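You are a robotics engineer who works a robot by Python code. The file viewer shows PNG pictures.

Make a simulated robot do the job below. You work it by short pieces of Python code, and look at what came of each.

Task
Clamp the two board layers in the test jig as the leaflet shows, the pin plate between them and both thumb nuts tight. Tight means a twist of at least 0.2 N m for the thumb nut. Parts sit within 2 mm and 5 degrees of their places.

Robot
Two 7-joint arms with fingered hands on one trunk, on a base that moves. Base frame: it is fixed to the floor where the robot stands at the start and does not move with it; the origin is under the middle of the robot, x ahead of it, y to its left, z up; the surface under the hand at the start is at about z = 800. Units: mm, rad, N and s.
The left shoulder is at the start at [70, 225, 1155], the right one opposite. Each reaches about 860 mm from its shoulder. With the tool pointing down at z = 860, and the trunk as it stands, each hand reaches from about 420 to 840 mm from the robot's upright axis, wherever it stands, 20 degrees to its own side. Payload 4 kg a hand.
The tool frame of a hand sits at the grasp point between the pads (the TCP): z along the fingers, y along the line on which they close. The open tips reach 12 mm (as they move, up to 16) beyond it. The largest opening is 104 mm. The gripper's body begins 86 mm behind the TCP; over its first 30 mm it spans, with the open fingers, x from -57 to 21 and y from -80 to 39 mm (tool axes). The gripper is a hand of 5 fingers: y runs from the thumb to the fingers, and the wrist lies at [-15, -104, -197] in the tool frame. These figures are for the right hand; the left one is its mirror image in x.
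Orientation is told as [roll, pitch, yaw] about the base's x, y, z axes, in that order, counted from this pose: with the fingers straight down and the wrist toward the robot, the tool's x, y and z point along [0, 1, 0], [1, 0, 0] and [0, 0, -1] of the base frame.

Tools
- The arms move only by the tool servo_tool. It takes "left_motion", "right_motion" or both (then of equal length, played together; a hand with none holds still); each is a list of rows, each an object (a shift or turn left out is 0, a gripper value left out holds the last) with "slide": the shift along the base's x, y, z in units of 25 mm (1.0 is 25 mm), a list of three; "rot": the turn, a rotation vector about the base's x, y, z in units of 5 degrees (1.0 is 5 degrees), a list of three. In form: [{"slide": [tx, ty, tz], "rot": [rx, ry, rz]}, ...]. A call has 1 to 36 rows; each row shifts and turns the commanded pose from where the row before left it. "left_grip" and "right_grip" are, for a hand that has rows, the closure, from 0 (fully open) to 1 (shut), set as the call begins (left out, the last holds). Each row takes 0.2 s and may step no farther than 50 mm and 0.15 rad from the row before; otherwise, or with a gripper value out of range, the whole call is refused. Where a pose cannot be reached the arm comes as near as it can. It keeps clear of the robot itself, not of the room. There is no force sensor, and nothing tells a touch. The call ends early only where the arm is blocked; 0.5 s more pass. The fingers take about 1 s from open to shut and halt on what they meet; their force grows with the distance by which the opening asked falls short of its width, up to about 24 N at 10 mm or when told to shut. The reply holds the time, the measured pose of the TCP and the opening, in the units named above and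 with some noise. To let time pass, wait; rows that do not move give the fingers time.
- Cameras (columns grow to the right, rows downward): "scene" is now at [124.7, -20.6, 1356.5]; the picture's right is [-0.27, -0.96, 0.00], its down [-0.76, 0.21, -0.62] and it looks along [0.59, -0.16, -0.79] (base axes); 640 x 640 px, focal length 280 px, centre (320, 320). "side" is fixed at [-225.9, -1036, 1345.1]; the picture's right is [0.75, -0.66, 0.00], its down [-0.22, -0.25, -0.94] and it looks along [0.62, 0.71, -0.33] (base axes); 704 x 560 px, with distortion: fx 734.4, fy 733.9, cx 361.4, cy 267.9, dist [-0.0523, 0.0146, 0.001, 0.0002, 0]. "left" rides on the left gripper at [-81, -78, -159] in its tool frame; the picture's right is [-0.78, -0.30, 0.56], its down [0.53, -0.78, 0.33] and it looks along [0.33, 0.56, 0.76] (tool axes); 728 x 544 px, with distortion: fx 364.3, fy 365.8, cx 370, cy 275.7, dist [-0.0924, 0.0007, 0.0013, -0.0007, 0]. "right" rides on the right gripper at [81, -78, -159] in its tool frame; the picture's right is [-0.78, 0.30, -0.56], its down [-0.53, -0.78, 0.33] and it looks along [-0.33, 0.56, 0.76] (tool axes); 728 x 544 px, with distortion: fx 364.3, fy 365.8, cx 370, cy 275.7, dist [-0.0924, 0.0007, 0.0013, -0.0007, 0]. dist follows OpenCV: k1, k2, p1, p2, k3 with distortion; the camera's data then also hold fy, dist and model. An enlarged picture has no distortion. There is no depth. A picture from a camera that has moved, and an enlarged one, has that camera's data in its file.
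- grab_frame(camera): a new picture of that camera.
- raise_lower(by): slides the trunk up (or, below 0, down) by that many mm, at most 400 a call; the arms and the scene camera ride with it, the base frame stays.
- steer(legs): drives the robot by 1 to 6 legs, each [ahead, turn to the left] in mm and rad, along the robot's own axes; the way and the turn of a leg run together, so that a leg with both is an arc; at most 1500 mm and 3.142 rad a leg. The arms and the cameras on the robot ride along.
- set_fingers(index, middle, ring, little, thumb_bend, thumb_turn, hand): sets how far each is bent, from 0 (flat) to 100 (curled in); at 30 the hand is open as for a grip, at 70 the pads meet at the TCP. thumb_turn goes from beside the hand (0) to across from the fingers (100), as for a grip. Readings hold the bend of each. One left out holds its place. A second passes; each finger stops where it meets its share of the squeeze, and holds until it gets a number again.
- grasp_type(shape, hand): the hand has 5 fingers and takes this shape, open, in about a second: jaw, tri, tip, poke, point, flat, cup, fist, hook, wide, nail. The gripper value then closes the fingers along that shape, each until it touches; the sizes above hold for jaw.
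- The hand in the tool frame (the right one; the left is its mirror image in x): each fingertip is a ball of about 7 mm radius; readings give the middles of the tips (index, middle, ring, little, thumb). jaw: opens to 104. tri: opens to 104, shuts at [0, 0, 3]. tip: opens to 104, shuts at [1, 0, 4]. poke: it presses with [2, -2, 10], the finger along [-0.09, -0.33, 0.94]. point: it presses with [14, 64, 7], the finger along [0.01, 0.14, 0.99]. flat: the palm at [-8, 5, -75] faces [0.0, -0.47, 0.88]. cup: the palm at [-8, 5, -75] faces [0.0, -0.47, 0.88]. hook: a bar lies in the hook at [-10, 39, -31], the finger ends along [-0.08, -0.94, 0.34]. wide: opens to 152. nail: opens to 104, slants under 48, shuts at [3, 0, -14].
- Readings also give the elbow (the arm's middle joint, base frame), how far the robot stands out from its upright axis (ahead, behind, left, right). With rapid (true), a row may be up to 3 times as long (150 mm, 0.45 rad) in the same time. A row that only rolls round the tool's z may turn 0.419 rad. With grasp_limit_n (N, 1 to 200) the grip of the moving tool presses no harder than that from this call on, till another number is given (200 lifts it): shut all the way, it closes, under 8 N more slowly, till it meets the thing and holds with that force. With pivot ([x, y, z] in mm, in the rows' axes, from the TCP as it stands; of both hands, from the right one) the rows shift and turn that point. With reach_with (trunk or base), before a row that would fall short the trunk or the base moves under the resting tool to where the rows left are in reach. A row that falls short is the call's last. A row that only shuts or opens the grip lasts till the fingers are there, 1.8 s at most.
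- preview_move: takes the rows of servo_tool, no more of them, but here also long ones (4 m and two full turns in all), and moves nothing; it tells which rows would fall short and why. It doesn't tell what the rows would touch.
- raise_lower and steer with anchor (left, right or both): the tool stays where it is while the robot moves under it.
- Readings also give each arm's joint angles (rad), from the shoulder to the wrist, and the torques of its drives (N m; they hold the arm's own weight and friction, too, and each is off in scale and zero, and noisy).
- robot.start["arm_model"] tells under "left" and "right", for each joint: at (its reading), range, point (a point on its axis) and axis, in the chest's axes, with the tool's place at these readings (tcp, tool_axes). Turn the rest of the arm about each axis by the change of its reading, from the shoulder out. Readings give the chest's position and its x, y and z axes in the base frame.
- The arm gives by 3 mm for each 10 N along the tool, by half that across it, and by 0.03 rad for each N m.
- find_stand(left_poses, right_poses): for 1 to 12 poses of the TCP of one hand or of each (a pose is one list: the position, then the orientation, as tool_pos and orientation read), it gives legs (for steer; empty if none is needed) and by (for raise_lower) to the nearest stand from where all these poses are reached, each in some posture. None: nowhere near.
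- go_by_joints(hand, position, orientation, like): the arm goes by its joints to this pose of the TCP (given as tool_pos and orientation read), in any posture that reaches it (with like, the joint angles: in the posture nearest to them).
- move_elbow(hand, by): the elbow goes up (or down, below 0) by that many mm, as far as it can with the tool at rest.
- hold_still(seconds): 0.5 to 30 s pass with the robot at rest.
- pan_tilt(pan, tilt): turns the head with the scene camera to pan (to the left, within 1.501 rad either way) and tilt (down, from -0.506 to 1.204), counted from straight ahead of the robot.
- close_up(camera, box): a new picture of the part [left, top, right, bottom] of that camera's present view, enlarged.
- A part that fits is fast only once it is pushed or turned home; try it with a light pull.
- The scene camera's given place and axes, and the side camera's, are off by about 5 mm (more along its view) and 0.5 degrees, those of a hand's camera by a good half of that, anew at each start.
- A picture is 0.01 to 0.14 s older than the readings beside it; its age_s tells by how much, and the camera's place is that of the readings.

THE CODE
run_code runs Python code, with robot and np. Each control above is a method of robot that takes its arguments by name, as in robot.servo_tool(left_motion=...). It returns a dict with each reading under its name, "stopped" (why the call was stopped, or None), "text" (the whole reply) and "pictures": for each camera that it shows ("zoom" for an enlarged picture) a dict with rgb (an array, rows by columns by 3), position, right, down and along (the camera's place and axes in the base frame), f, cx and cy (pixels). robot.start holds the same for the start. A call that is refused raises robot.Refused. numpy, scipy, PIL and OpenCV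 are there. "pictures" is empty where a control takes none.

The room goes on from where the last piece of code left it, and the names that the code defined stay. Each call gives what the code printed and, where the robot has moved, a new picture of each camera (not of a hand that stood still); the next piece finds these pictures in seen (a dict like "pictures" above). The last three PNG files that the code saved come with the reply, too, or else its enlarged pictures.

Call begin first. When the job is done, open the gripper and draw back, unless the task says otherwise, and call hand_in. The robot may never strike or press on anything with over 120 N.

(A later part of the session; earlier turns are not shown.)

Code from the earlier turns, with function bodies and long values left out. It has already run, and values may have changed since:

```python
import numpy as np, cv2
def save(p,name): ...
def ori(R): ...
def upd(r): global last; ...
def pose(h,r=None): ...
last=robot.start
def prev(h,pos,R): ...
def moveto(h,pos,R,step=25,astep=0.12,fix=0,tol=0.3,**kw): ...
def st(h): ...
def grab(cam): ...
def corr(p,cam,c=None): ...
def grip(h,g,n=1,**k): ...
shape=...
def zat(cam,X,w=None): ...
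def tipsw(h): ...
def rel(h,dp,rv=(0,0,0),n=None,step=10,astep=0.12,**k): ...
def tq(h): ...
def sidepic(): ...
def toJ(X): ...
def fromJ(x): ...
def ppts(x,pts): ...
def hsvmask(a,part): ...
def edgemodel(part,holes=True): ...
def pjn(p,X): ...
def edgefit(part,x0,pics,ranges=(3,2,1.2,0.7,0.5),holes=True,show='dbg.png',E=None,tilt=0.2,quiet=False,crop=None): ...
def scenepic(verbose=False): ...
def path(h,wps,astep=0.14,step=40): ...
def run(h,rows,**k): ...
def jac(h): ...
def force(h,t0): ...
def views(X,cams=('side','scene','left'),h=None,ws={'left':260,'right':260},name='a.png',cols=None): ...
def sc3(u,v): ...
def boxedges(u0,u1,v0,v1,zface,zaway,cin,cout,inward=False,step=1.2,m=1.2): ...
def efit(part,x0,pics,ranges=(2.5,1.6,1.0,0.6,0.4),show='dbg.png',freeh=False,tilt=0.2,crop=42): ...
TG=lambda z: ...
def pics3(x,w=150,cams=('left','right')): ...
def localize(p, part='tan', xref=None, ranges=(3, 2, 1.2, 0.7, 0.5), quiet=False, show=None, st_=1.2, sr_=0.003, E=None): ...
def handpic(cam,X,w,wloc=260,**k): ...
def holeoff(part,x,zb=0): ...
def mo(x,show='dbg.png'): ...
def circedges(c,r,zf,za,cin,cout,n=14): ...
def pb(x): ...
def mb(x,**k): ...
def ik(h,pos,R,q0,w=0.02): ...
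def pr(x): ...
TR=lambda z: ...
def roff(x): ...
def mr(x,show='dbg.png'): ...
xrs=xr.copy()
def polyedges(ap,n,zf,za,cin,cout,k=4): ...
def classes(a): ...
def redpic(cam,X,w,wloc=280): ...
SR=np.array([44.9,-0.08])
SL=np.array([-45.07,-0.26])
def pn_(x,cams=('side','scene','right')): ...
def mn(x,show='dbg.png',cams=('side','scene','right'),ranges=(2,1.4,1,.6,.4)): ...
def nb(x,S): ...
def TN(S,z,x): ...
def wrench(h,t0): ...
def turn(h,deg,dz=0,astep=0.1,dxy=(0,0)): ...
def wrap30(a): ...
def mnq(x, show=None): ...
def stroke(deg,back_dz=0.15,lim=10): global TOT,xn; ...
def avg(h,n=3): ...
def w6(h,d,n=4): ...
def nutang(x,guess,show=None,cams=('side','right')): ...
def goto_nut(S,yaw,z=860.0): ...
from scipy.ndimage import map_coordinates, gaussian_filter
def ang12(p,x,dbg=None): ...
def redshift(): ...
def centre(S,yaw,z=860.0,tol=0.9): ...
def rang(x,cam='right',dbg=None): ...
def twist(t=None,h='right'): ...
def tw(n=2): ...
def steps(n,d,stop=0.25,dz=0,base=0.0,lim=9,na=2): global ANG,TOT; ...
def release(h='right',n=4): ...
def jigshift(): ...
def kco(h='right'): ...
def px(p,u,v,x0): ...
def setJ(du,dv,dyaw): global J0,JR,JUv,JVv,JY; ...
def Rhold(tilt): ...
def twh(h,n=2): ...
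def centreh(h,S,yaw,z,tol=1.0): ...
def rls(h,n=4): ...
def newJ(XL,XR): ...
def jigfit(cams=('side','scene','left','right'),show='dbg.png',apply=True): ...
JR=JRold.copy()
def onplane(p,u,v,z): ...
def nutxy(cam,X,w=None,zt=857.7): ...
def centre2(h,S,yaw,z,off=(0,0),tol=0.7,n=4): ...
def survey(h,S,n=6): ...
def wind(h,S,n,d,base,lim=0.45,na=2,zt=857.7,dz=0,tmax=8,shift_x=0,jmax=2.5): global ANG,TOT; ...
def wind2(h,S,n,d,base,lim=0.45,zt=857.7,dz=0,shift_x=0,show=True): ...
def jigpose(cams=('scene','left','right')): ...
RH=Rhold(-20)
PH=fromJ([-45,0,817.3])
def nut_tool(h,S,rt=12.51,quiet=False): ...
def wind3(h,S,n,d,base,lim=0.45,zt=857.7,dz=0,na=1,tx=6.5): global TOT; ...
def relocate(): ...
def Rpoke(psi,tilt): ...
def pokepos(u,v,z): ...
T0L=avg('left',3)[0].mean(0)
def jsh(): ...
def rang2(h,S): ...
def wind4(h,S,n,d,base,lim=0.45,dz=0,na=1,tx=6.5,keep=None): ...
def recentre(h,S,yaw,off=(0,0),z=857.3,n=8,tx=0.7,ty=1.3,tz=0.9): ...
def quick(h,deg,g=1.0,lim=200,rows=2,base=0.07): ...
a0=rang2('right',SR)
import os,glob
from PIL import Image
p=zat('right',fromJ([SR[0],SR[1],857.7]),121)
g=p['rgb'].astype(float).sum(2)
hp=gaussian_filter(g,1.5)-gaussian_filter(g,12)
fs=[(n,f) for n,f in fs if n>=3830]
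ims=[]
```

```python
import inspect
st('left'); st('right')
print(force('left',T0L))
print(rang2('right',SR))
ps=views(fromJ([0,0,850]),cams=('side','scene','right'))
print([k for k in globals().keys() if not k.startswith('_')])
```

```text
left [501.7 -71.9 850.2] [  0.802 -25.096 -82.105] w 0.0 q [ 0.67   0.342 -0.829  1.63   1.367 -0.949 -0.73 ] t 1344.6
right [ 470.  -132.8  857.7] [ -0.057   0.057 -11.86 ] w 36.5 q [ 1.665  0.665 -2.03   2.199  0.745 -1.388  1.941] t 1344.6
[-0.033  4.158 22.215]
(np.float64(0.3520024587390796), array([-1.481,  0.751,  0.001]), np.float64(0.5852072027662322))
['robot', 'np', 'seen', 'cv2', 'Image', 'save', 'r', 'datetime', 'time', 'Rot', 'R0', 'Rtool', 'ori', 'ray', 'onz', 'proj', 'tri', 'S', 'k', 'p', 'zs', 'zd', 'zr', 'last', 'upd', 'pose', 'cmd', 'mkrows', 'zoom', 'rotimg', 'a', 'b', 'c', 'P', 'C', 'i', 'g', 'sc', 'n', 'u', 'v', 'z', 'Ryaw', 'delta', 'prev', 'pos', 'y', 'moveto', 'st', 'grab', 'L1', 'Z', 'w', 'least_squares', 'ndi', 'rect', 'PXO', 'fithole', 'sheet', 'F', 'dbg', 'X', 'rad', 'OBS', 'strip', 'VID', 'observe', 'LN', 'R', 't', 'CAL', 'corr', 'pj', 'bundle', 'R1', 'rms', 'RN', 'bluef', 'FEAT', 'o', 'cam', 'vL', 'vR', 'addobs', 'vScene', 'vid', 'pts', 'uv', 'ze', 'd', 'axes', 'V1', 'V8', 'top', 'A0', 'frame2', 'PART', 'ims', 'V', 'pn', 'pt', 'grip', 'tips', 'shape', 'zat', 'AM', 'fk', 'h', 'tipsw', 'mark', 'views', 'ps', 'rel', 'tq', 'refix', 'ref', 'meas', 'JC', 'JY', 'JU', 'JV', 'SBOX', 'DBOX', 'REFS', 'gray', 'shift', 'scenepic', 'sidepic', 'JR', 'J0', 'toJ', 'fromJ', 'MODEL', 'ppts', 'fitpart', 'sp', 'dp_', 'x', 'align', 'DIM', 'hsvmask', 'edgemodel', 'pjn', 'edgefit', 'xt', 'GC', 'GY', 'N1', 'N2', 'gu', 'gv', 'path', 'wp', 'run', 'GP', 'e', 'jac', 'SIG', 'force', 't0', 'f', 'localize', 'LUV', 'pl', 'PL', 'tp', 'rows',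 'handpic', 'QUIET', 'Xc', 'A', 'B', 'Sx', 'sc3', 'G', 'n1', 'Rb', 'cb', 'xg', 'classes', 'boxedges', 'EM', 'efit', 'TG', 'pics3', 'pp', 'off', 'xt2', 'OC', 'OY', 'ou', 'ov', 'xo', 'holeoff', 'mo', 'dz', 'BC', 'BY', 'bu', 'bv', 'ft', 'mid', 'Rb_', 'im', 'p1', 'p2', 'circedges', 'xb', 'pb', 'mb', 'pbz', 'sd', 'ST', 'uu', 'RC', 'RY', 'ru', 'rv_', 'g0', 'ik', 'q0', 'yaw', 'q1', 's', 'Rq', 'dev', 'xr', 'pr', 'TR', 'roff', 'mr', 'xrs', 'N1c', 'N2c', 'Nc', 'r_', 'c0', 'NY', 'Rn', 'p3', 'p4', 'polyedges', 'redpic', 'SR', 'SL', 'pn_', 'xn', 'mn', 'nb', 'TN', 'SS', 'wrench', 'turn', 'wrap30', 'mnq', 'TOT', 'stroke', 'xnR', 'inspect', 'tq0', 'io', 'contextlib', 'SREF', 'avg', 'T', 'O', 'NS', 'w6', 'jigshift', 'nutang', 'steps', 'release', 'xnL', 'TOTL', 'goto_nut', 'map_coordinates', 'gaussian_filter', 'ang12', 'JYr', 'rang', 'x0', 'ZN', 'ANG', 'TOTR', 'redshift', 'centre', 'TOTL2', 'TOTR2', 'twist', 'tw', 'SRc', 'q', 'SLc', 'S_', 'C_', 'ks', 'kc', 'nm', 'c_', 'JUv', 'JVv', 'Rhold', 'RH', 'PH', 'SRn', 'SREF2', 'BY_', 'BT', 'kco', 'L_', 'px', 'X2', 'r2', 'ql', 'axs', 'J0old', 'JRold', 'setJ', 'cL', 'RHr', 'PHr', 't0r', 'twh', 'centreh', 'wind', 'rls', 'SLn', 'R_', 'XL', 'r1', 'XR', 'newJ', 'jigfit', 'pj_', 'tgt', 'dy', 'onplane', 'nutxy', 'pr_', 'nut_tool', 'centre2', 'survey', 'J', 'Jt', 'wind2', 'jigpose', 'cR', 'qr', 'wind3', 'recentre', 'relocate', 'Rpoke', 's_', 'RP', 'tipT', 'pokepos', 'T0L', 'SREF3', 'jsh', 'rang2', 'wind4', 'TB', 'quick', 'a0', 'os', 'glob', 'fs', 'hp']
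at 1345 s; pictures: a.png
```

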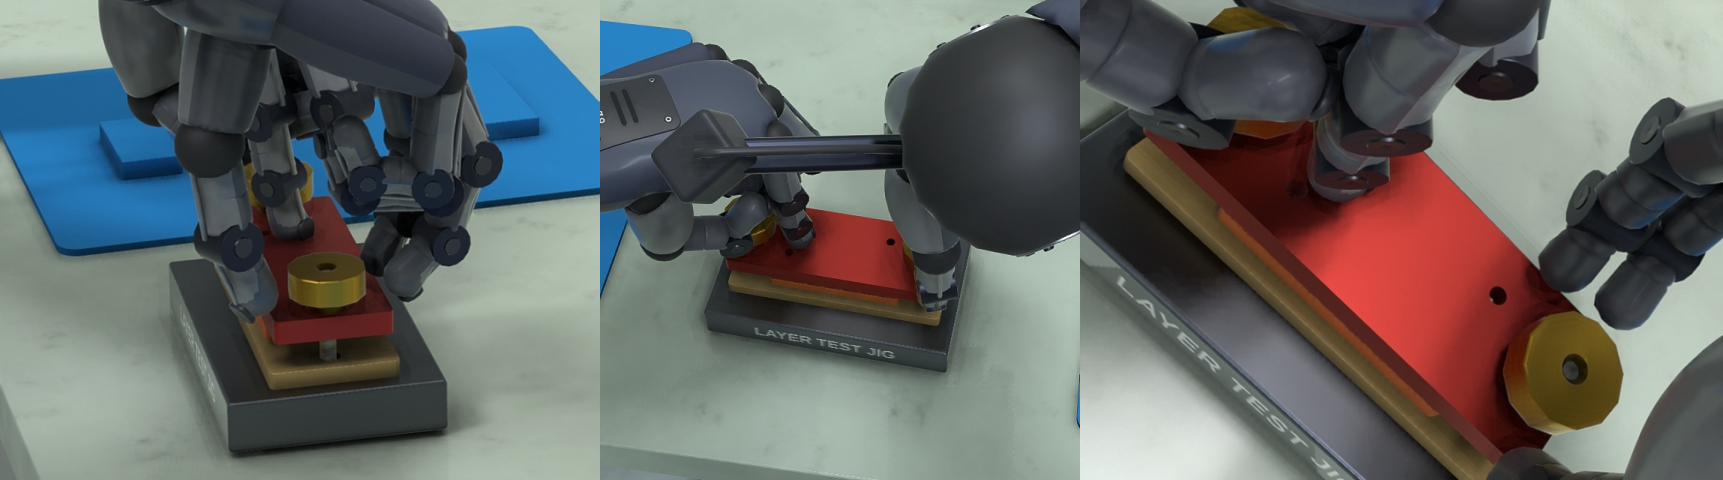

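```python
for i in range(4):
    print(rang2('right',SR))
upd(robot.hold_still(seconds=0.5)); st('right'); st('left')
for i in range(3):
    print(rang2('right',SR))
p=zat('right',fromJ([SR[0],SR[1],855]),121)
save(p['rgb'],'a.png')
```

```text
(np.float64(0.3211609192678663), array([-1.479,  0.751,  0.001]), np.float64(0.586121845239014))
(np.float64(0.37773944903408685), array([-1.478,  0.752,  0.001]), np.float64(0.5841251211325525))
(np.float64(0.35310443813947606), array([-1.479,  0.752,  0.001]), np.float64(0.5869513414430519))
(np.float64(0.32828939304167715), array([-1.477,  0.752,  0.001]), np.float64(0.5825903184089566))
right [ 470.6 -132.5  856.9] [  0.115   0.057 -12.089] w 36.5 q [ 1.662  0.663 -2.03   2.197  0.744 -1.388  1.944] t 1345.7
left [499.6 -70.9 849.6] [  0.859 -25.382 -82.162] w 0.0 q [ 0.668  0.342 -0.827  1.632  1.37  -0.948 -0.731] t 1345.7
(np.float64(0.47206661138150413), array([-1.967,  0.199, -0.804]), np.float64(0.581404650391062))
(np.float64(0.28404587736131465), array([-1.979,  0.232, -0.804]), np.float64(0.5789098754174106))
(np.float64(-0.49246688053016463), array([-1.962,  0.174, -0.804]), np.float64(0.587230964524491))
at 1348 s; pictures: scene, side, a.png
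```

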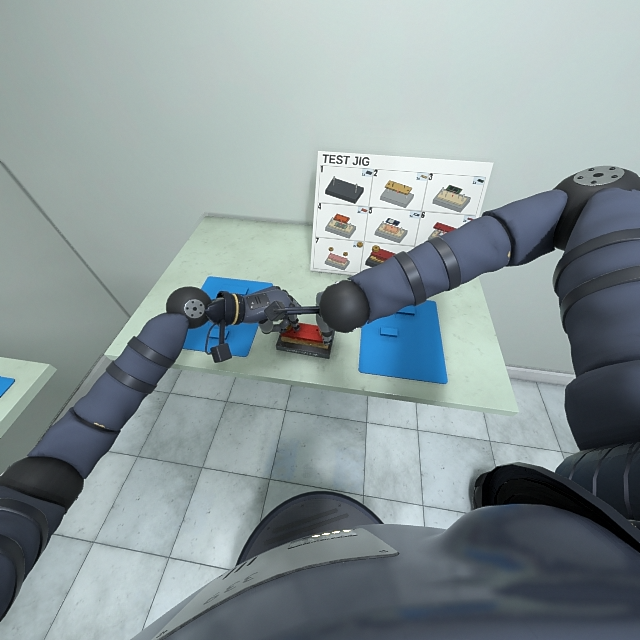

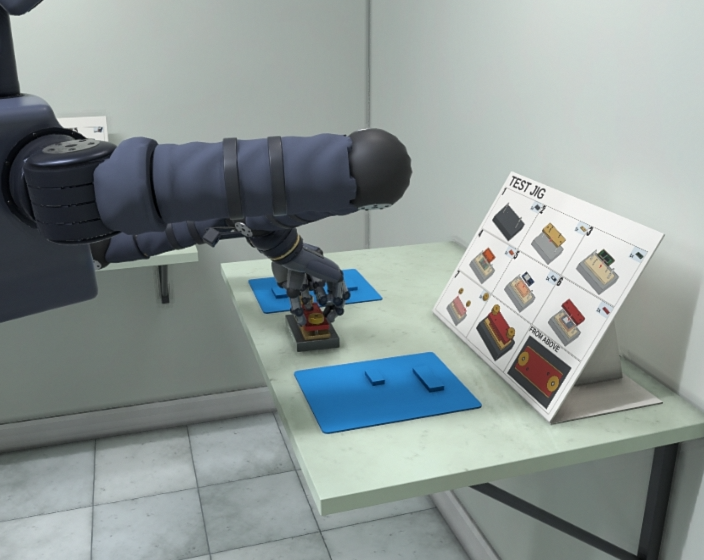

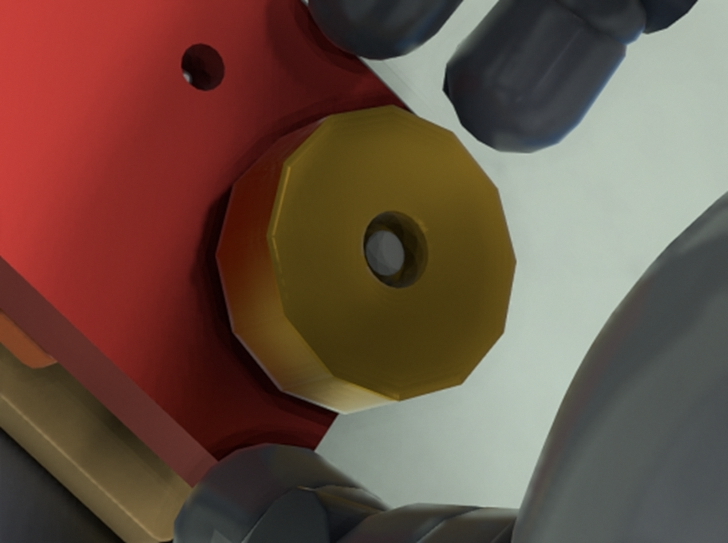

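```python
T,O,P=avg('right',3); TB=T.mean(0); base=twist(TB,'right'); print('base',base,P.mean(0))
grip('right',1.0,grasp_limit_n=12)
out=wind4('right',SR,5,6,base,lim=0.4)
print(force('left',T0L))
ps=views(fromJ([30,0,850]),cams=('side','right'))
```

```text
base 0.07292499089052971 [ 470.667 -132.467  856.967]
  start nut 2.8 at [ 1.1 -3.   1.4] twist -0.045 w 3.9 tips [[9.8, 12.8, 3.7], [-8.9, -3.8, 0.2], [-6.0, -6.3, 1.1]]
  yaw  -18.2 z 859.9 nut  -7.4 at [ 5.5 -0.5] 0.55 twist [-0.06  0.01] F [13.6 -2.3] w 3.2 tips [[9.8, 12.8, 3.7], [-9.4, -3.6, 1.3], [-4.1, -6.6, 1.2]] jig [ 0.   0.  -4.7 -9.9]
[ 0.925  2.735 19.799]
at 1362 s; pictures: scene, right, side, a.png
```

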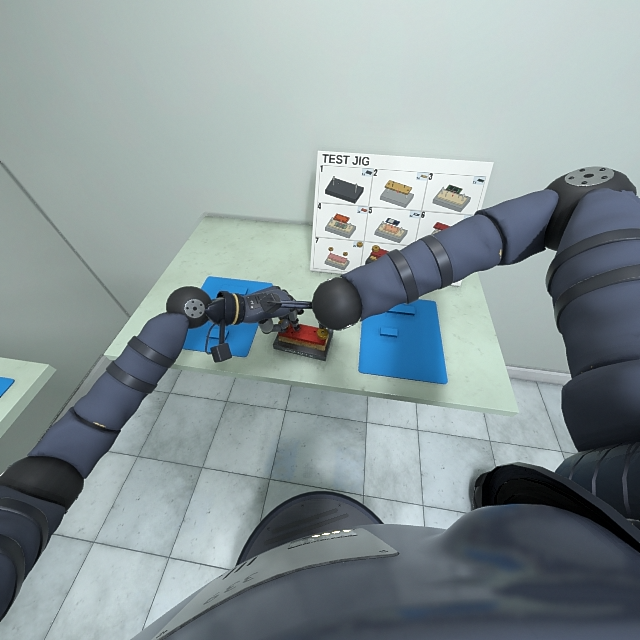

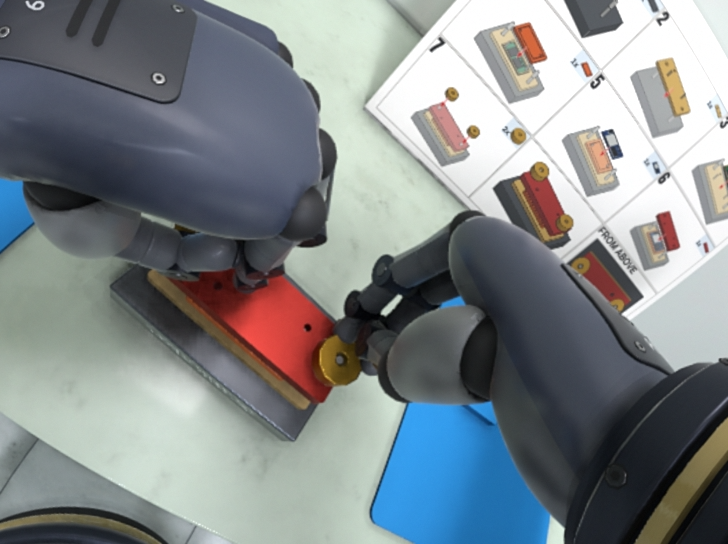

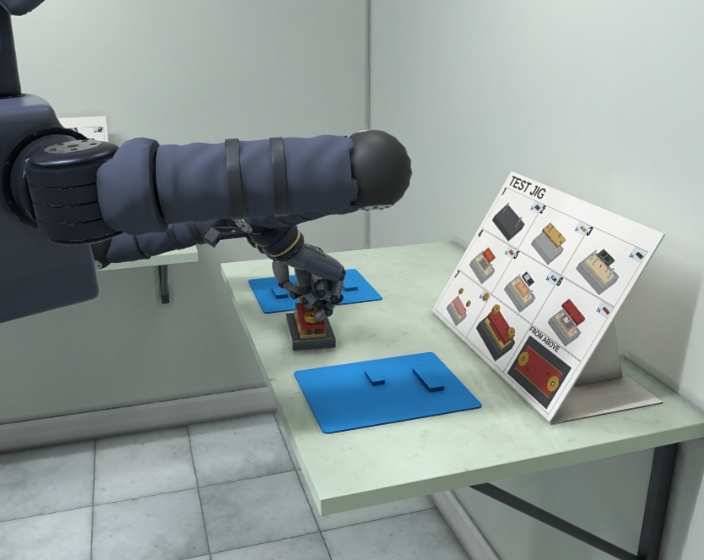

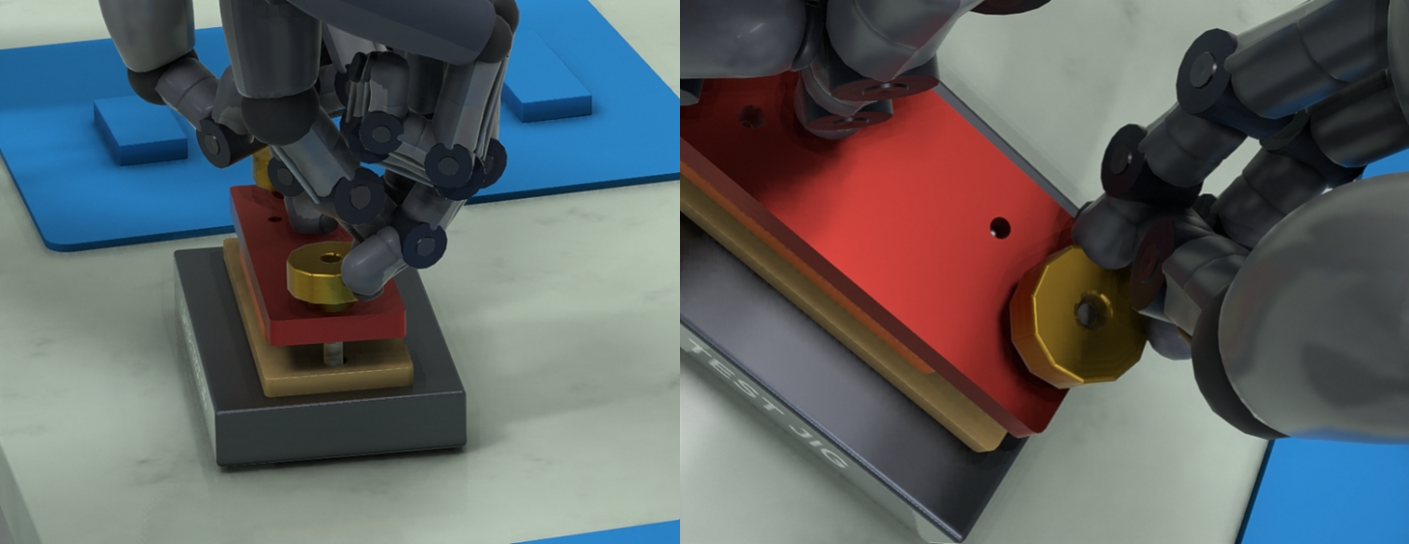

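```python
grip('right',0.62,grasp_limit_n=200)
T,O,P=avg('right',2); print(P.mean(0),O.mean(0)); print(np.array(last['right_fingertips']))
x=jigfit(cams=('side','scene','right'))
X,t=nut_tool('right',SR)
print(rang2('right',SR))
print(force('left',T0L))
ps=views(fromJ([30,0,850]),cams=('side','right'))
```

```text
[ 468.4 -131.9  857. ] [  0.115   0.286 -17.876]
[[  9.2  25.7   5. ]
 [ -7.8  26.7   4.1]
 [-25.2  -7.  -56. ]
 [-37.3  -7.9 -62.4]
 [ -0.5 -29.3   2.9]]
red [  0.721  -3.565 845.798] [-4.877 -0.58  -1.76 ]
J [486.031 -91.696   0.   ] -29.03 moved [-11.1   5.4   0. ] -5.2
   nut in tool [ 0.3 -4.7 -1.5] by size [-1.1 -3.4  1.3] sc 0.23 r 12.29 yaw -17.8
(np.float64(7.468640023164801), array([ 0.765, -4.318, -1.477]), np.float64(0.2216072749035622))
[ 2.316 -0.591 21.203]
at 1367 s; pictures: scene, right, side, dbg.png, a.png
```

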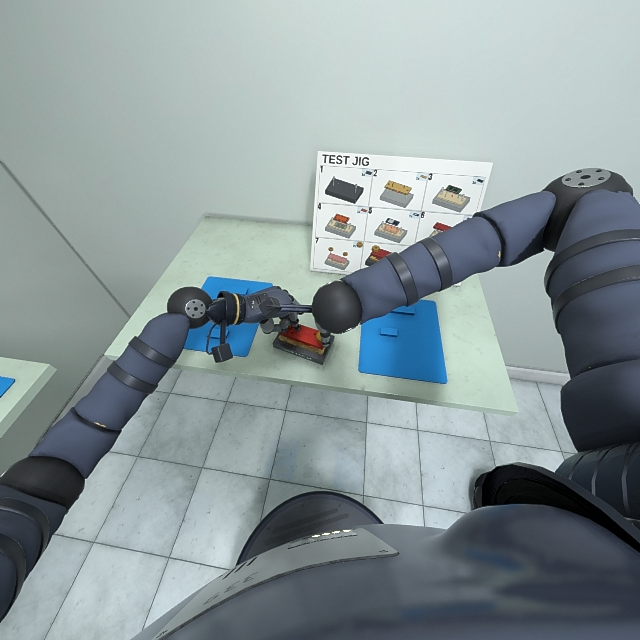

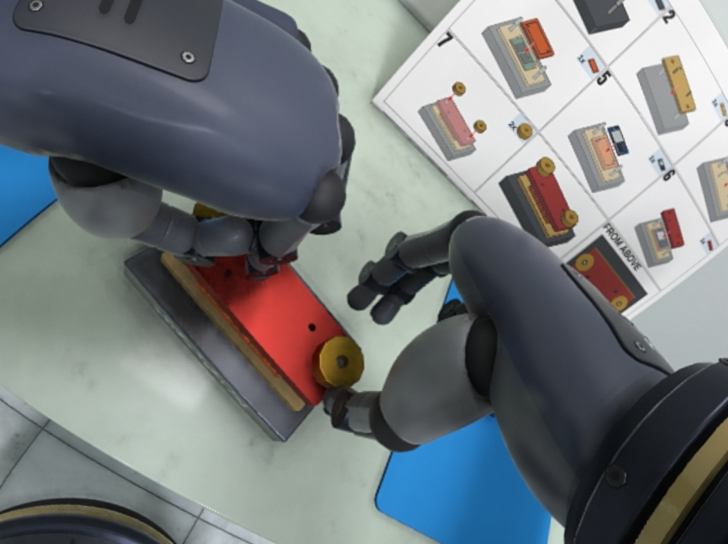

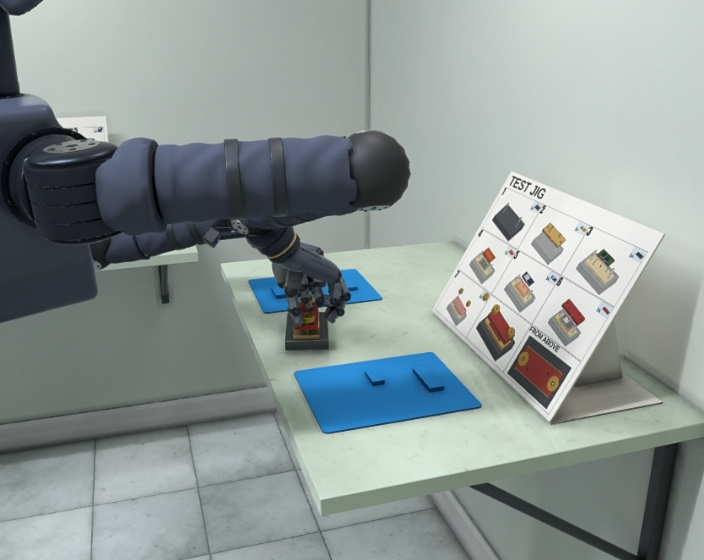

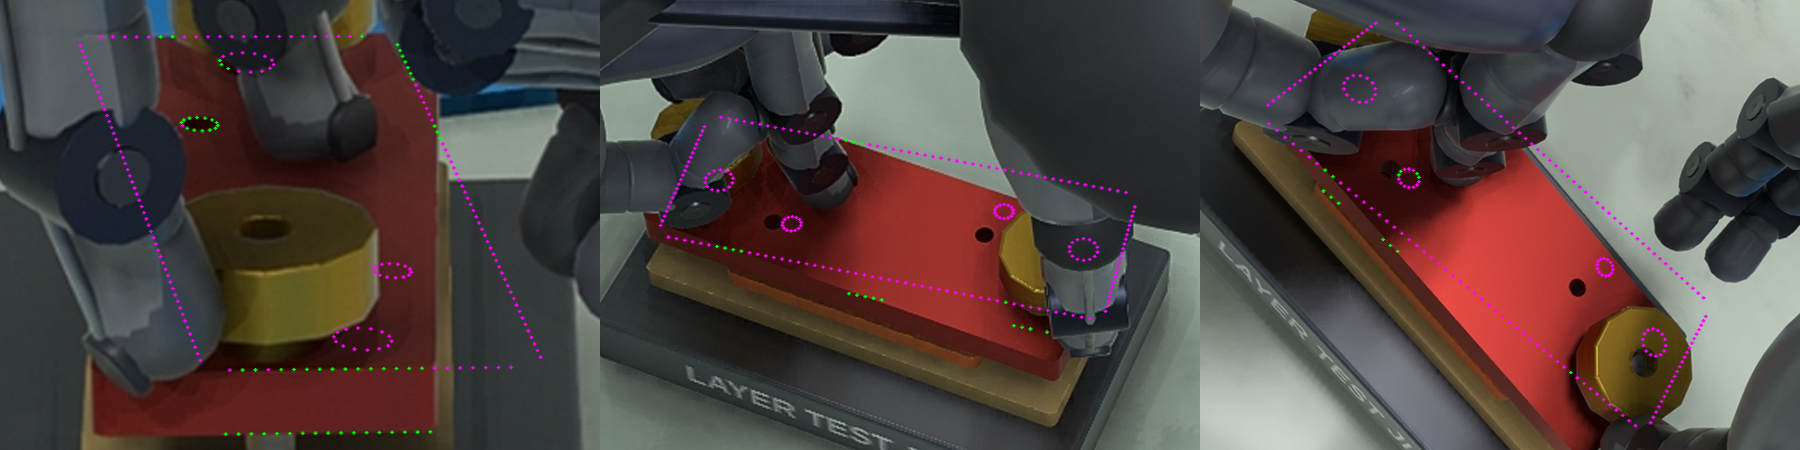

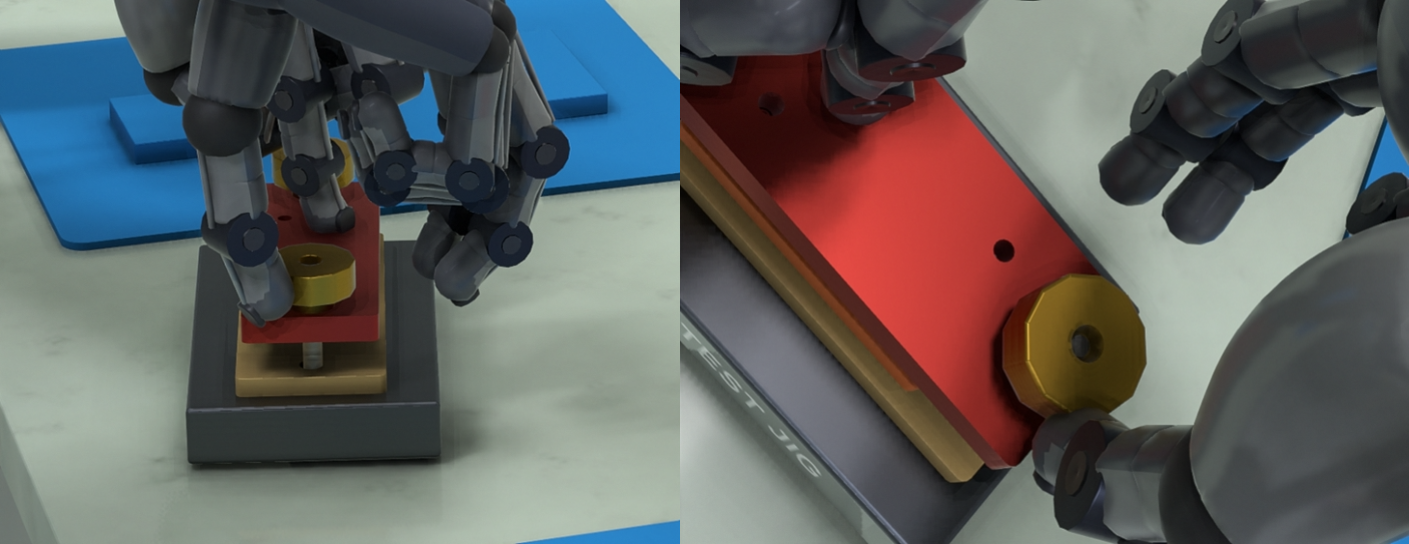

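```python
p,R=pose('right')
rel('right',-R[:,1]*6,n=1)
rel('right',[0,0,45],step=10)
rel('left',[0,0,25],step=5)
print(force('left',T0L))
rel('left',[0,0,35],step=12)
st('left'); st('right')
```

```text
[-0.232  0.462  0.191]
left [501.6 -72.1 894. ] [  0.573 -24.179 -82.105] w 0.0 q [ 0.75   0.347 -0.813  1.702  1.346 -1.026 -0.59 ] t 1371.7
right [ 466.5 -131.8  900.1] [  0.057   0.286 -17.991] w 38.9 q [ 1.74   0.651 -1.944  2.232  0.902 -1.51   1.991] t 1371.7
at 1372 s; pictures: scene, right, left, side
```

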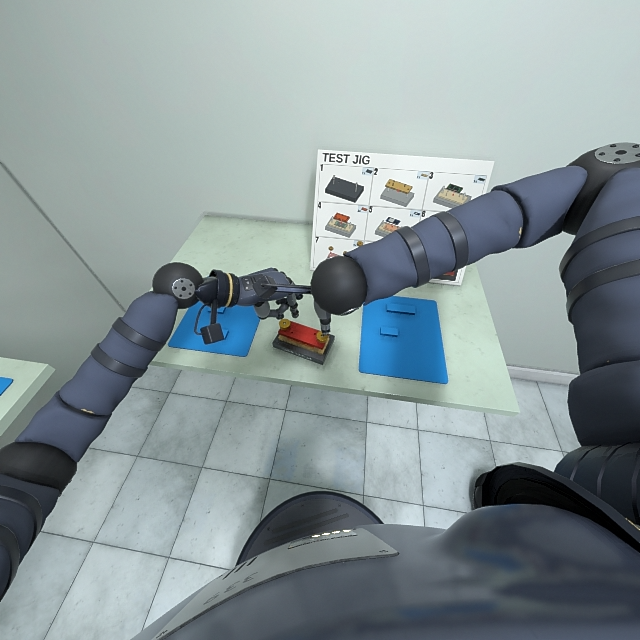

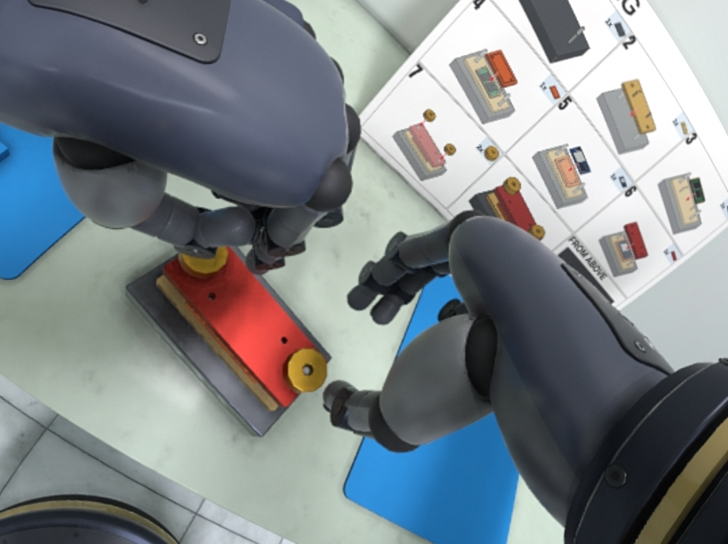

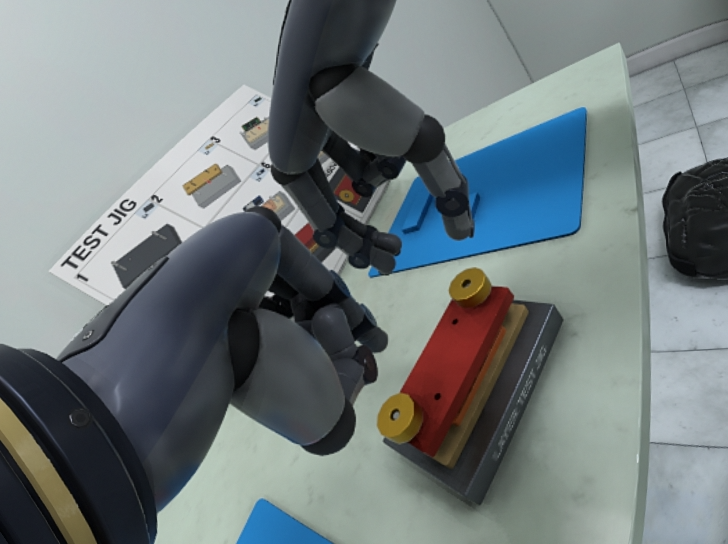

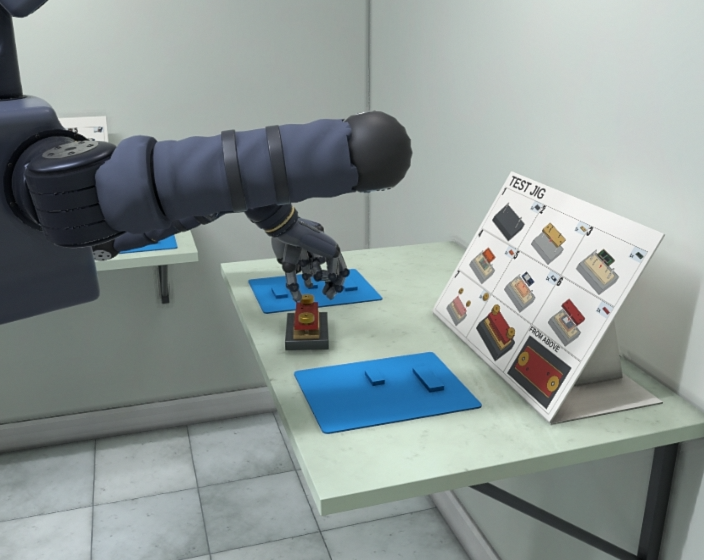

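```python
pl_=corr(grab('left'),'left')
XL=onplane(pl_,396,414,857.7); XR=onplane(pl_,467,284,857.7); print(XL,XR,np.linalg.norm(XL-XR))
newJ(XL,XR)
rel('left',[0,60,25],step=20)
rel('right',[0,-50,25],step=20)
x=jigfit(cams=('side','scene','left','right'))
x=jigfit(cams=('side','scene','left','right'))
for cam in ('left','right','scene'):
    for nm,S_ in (('L',SL),('R',SR)):
        X,a,s,r0=nutxy(cam,fromJ([S_[0],S_[1],857.7]),121); print(cam,nm,toJ(X).round(1),round(a,1),round(s,2),round(r0,2))
```

```text
[510.921 -51.028 857.7  ] [ 456.715 -122.736  857.7  ] 89.89095135251856
J [483.925 -87.039   0.   ] -37.196066950388676 moved 16.61464385941039 -13.366066950388678
red [ -1.09    0.815 843.504] [ 2.497 -1.112 -1.326]
J [485.586 -86.157   0.   ] -38.79 moved [-11.6  10.9   0. ] -14.96
red [  0.731  -0.004 843.582] [ 2.452 -0.958  0.325]
J [485.476 -86.218   0.   ] -38.73 moved [-11.7  10.9   0. ] -14.9
left L [-45.4  -2.2 857.7] 2.5 0.7 12.4
left R [ 45.5   0.8 857.7] -13.3 0.74 12.6
right L [-44.5  -0.5 857.7] 9.8 0.76 12.59
right R [ 45.5   0.9 857.7] -11.3 0.6 12.27
scene L [-44.3  -0.6 857.7] 9.8 0.82 12.57
scene R [ 45.4   1.8 857.7] -13.4 0.77 12.52
at 1375 s; pictures: scene, right, left, side
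```

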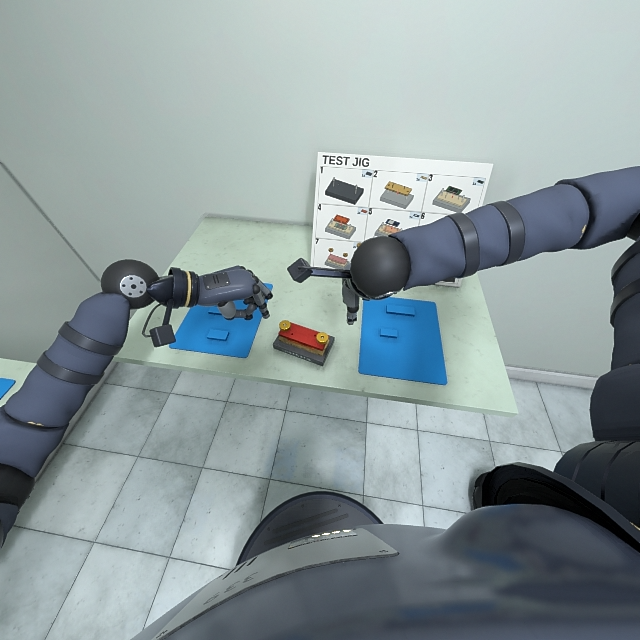

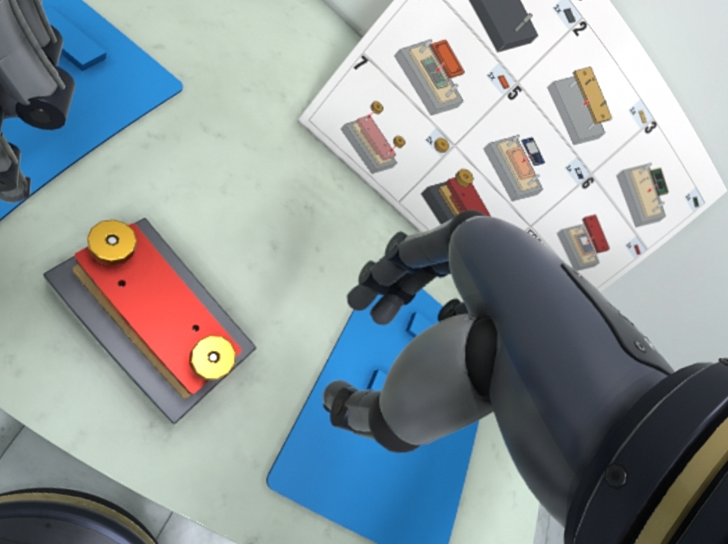

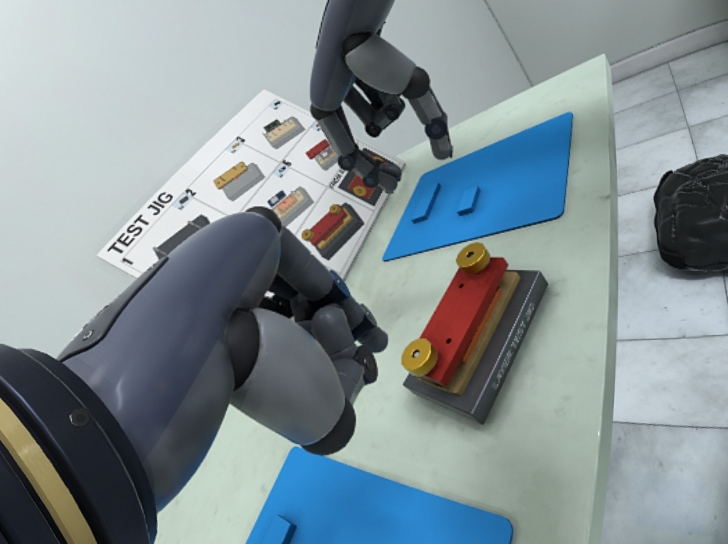

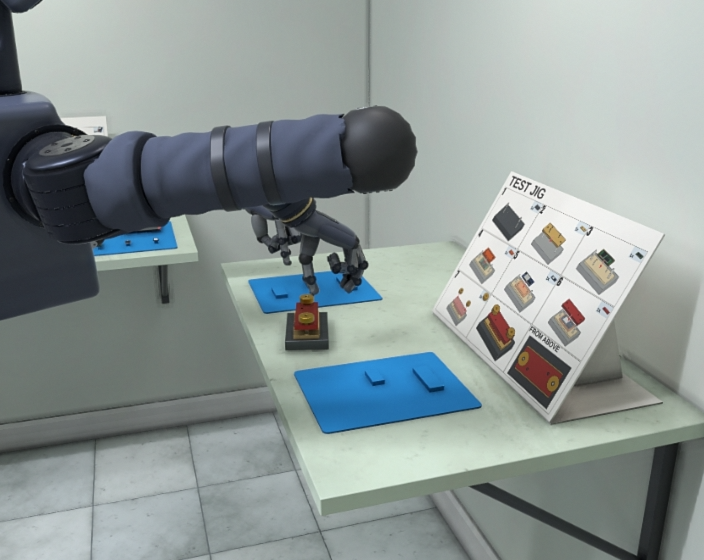

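```python
jigpose(('scene','right'))
x=jigfit(cams=('side','scene','left','right'),apply=False)
im=np.array(Image.open('dbg.png')); print(im.shape)
save(cv2.resize(im,(1900,int(im.shape[0]*1900/im.shape[1]))),'b.png')
ps=views(fromJ([0,0,835]),cams=('side','left','right'),ws={'left':240,'right':260,'side':118})
print(xrs)
```

```text
scene [512.7 -51.3] 0.8 [ 458.5 -122.8] 0.79
   right [513.  -51.1] 0.69 [ 457.7 -122.3] 0.6
J [484.928 -86.548   0.   ] -37.635409940855396 moved 16.14447496028914 -13.805409940855398
red [  0.004   0.307 843.539] [ 2.512 -1.086 -0.871]
(450, 2400, 3)
[  0.615   0.043 844.072   0.      0.      0.005]
at 1375 s; pictures: b.png, a.png
```

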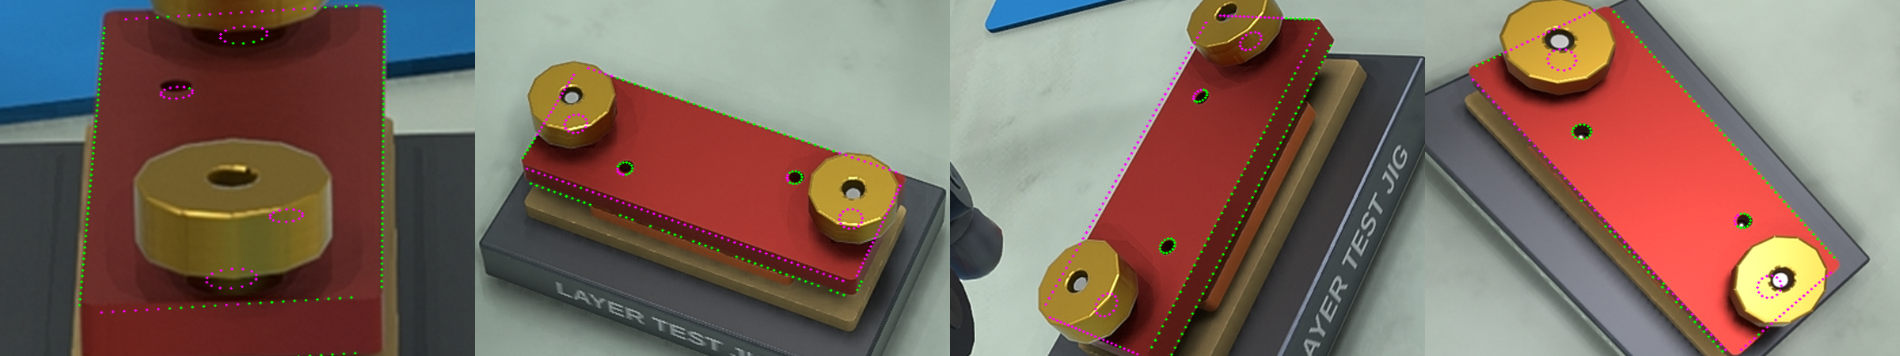

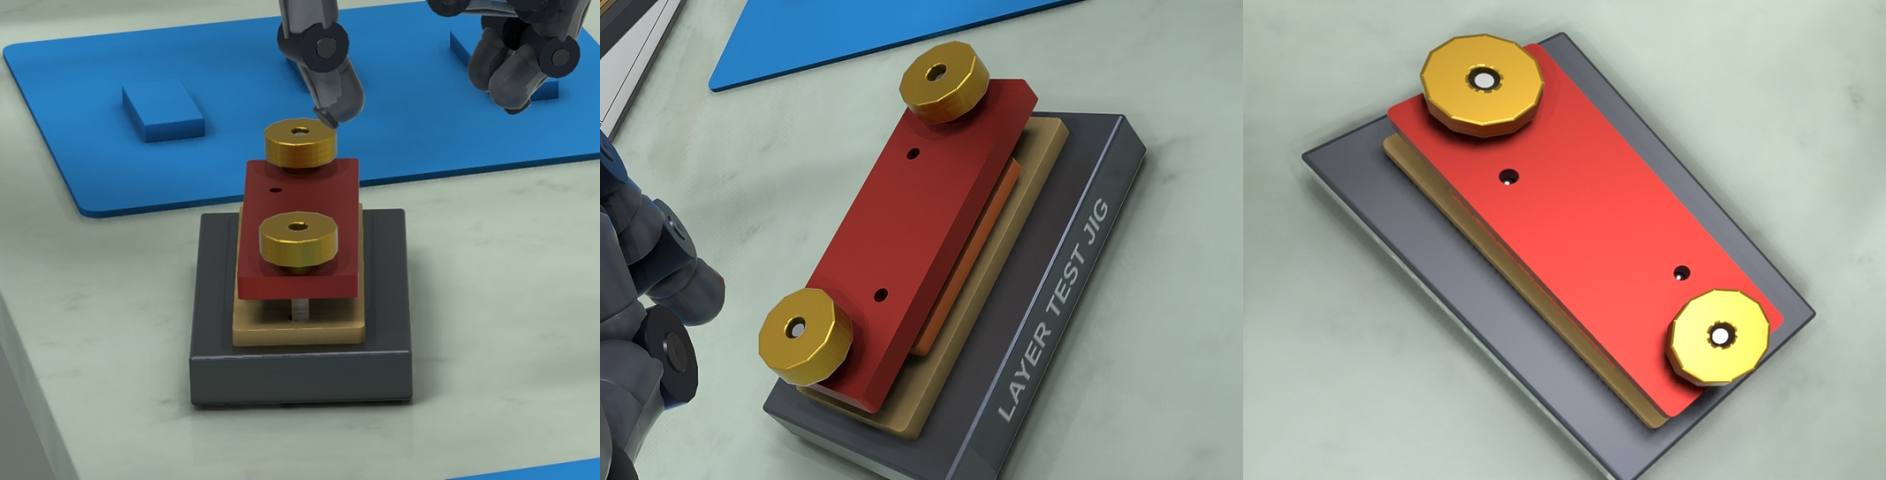

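```python
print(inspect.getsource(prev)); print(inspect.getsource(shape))
rel('right',[20,-40,15],step=20)
upd(robot.grasp_type(shape='tri',hand='left'))
grip('left',0.1)
RH=Rhold(-18); PH=fromJ([-46,0,817])
up=PH-RH[:,2]*75
print(PH,up,ori(RH))
print(prev('left',up,RH))
st('left'); st('right')
```

```text
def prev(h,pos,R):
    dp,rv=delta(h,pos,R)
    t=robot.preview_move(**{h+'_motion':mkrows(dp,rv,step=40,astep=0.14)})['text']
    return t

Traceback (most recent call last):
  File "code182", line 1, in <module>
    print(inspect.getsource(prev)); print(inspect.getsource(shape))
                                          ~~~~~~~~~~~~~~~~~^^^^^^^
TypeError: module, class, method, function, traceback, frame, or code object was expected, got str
at 1375 s; pictures: none, as the robot has not moved
```

```python
rel('right',[20,-40,15],step=20)
upd(robot.grasp_type(shape='tri',hand='left'))
grip('left',0.1)
RH=Rhold(-18); PH=fromJ([-46,0,817])
up=PH-RH[:,2]*75
print(PH,up,np.degrees(ori(RH)))
print(prev('left',up,RH))
st('left'); st('right')
```

```text
[513.017 -50.12  817.   ] [527.17  -31.766 888.329] [-18.      0.    -37.635]
every row is in reach
left fingertips at the last pose, as now bent (base frame): [[565.0, -70.0, 888.0], [575.0, -58.0, 883.0], [547.0, 5.0, 934.0], [554.0, 16.0, 938.0], [484.0, 1.0, 887.0]]
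left [499.6 -12.  919.2] [  0.573 -24.179 -82.219] w 93.1 q [ 0.735  0.482 -0.728  1.784  1.464 -1.084 -0.63 ] t 1377.3
right [ 483.  -220.6  941.3] [  0.057   0.286 -17.991] w 38.9 q [ 1.84   0.965 -1.937  2.253  0.948 -1.403  1.696] t 1377.3
at 1377 s; pictures: scene, right, left, side
```

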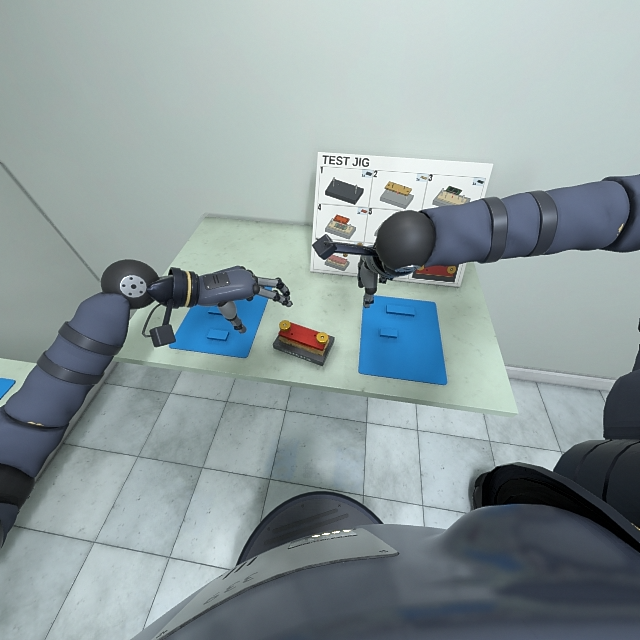

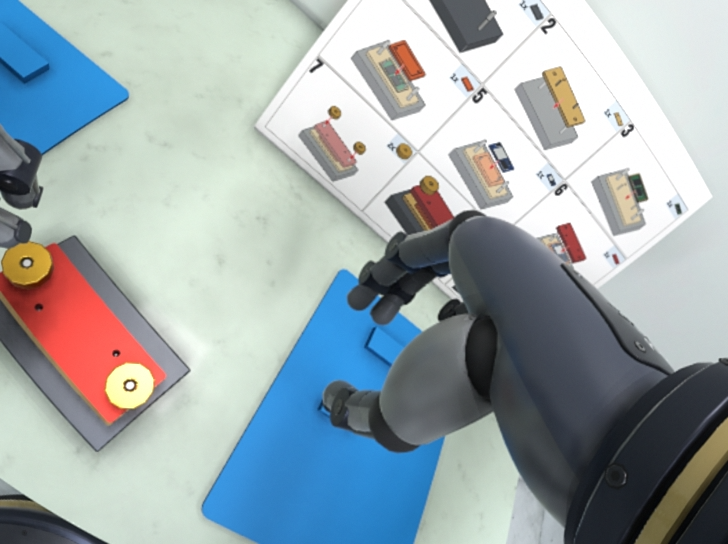

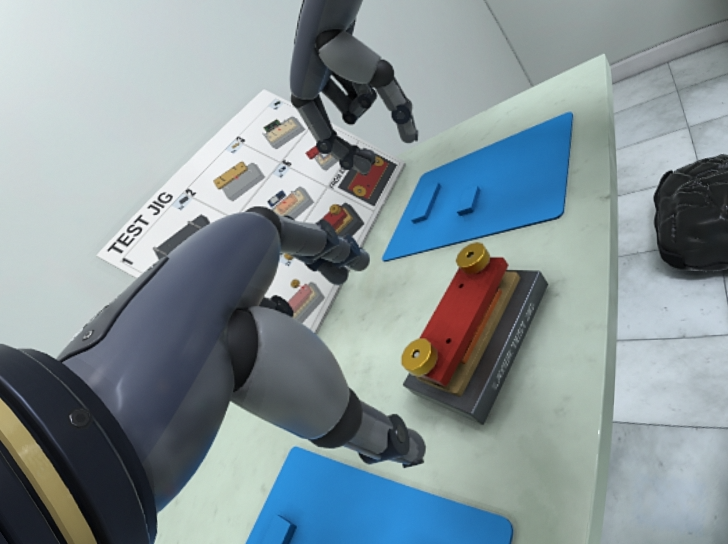

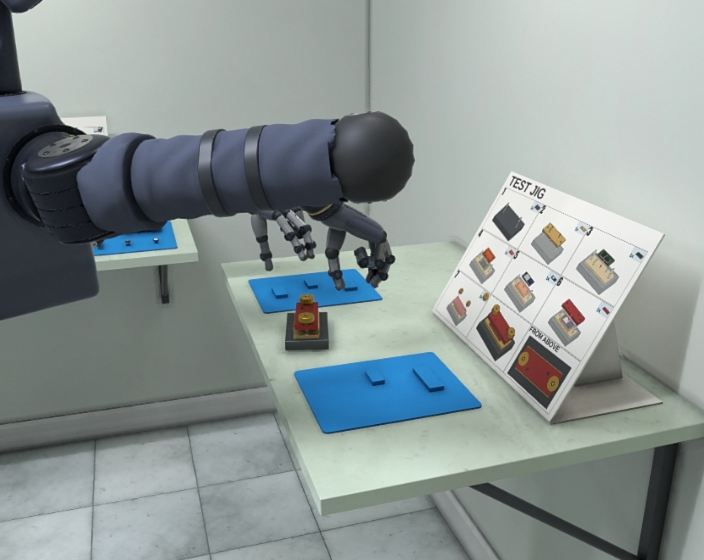

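```python
moveto('left',up,RH,fix=1)
moveto('left',PH-RH[:,2]*25,RH,step=10,fix=1)
st('left')
print(np.array([toJ(t) for t in tipsw('left')]).round(1))
a,b=relocate()
ps=views(fromJ([-40,0,830]),cams=('side','scene','left'),h='left',ws={'left':400,'side':140})
```

```text
left [517.6 -44.4 840.7] [-17.876   0.229 -37.3  ] w 93.0 q [ 0.752  0.314 -0.885  1.688  0.853 -1.213  0.407] t 1381.9
[[ -44.6   53.4  839.2]
 [ -60.8   54.5  834. ]
 [ -94.    -5.9  885. ]
 [-106.9   -7.7  888.6]
 [ -52.2  -54.8  838.8]]
  nuts [-44.9  -0.9] 0.68 [44.9  0.4] 0.71
at 1382 s; pictures: scene, left, side, a.png
```

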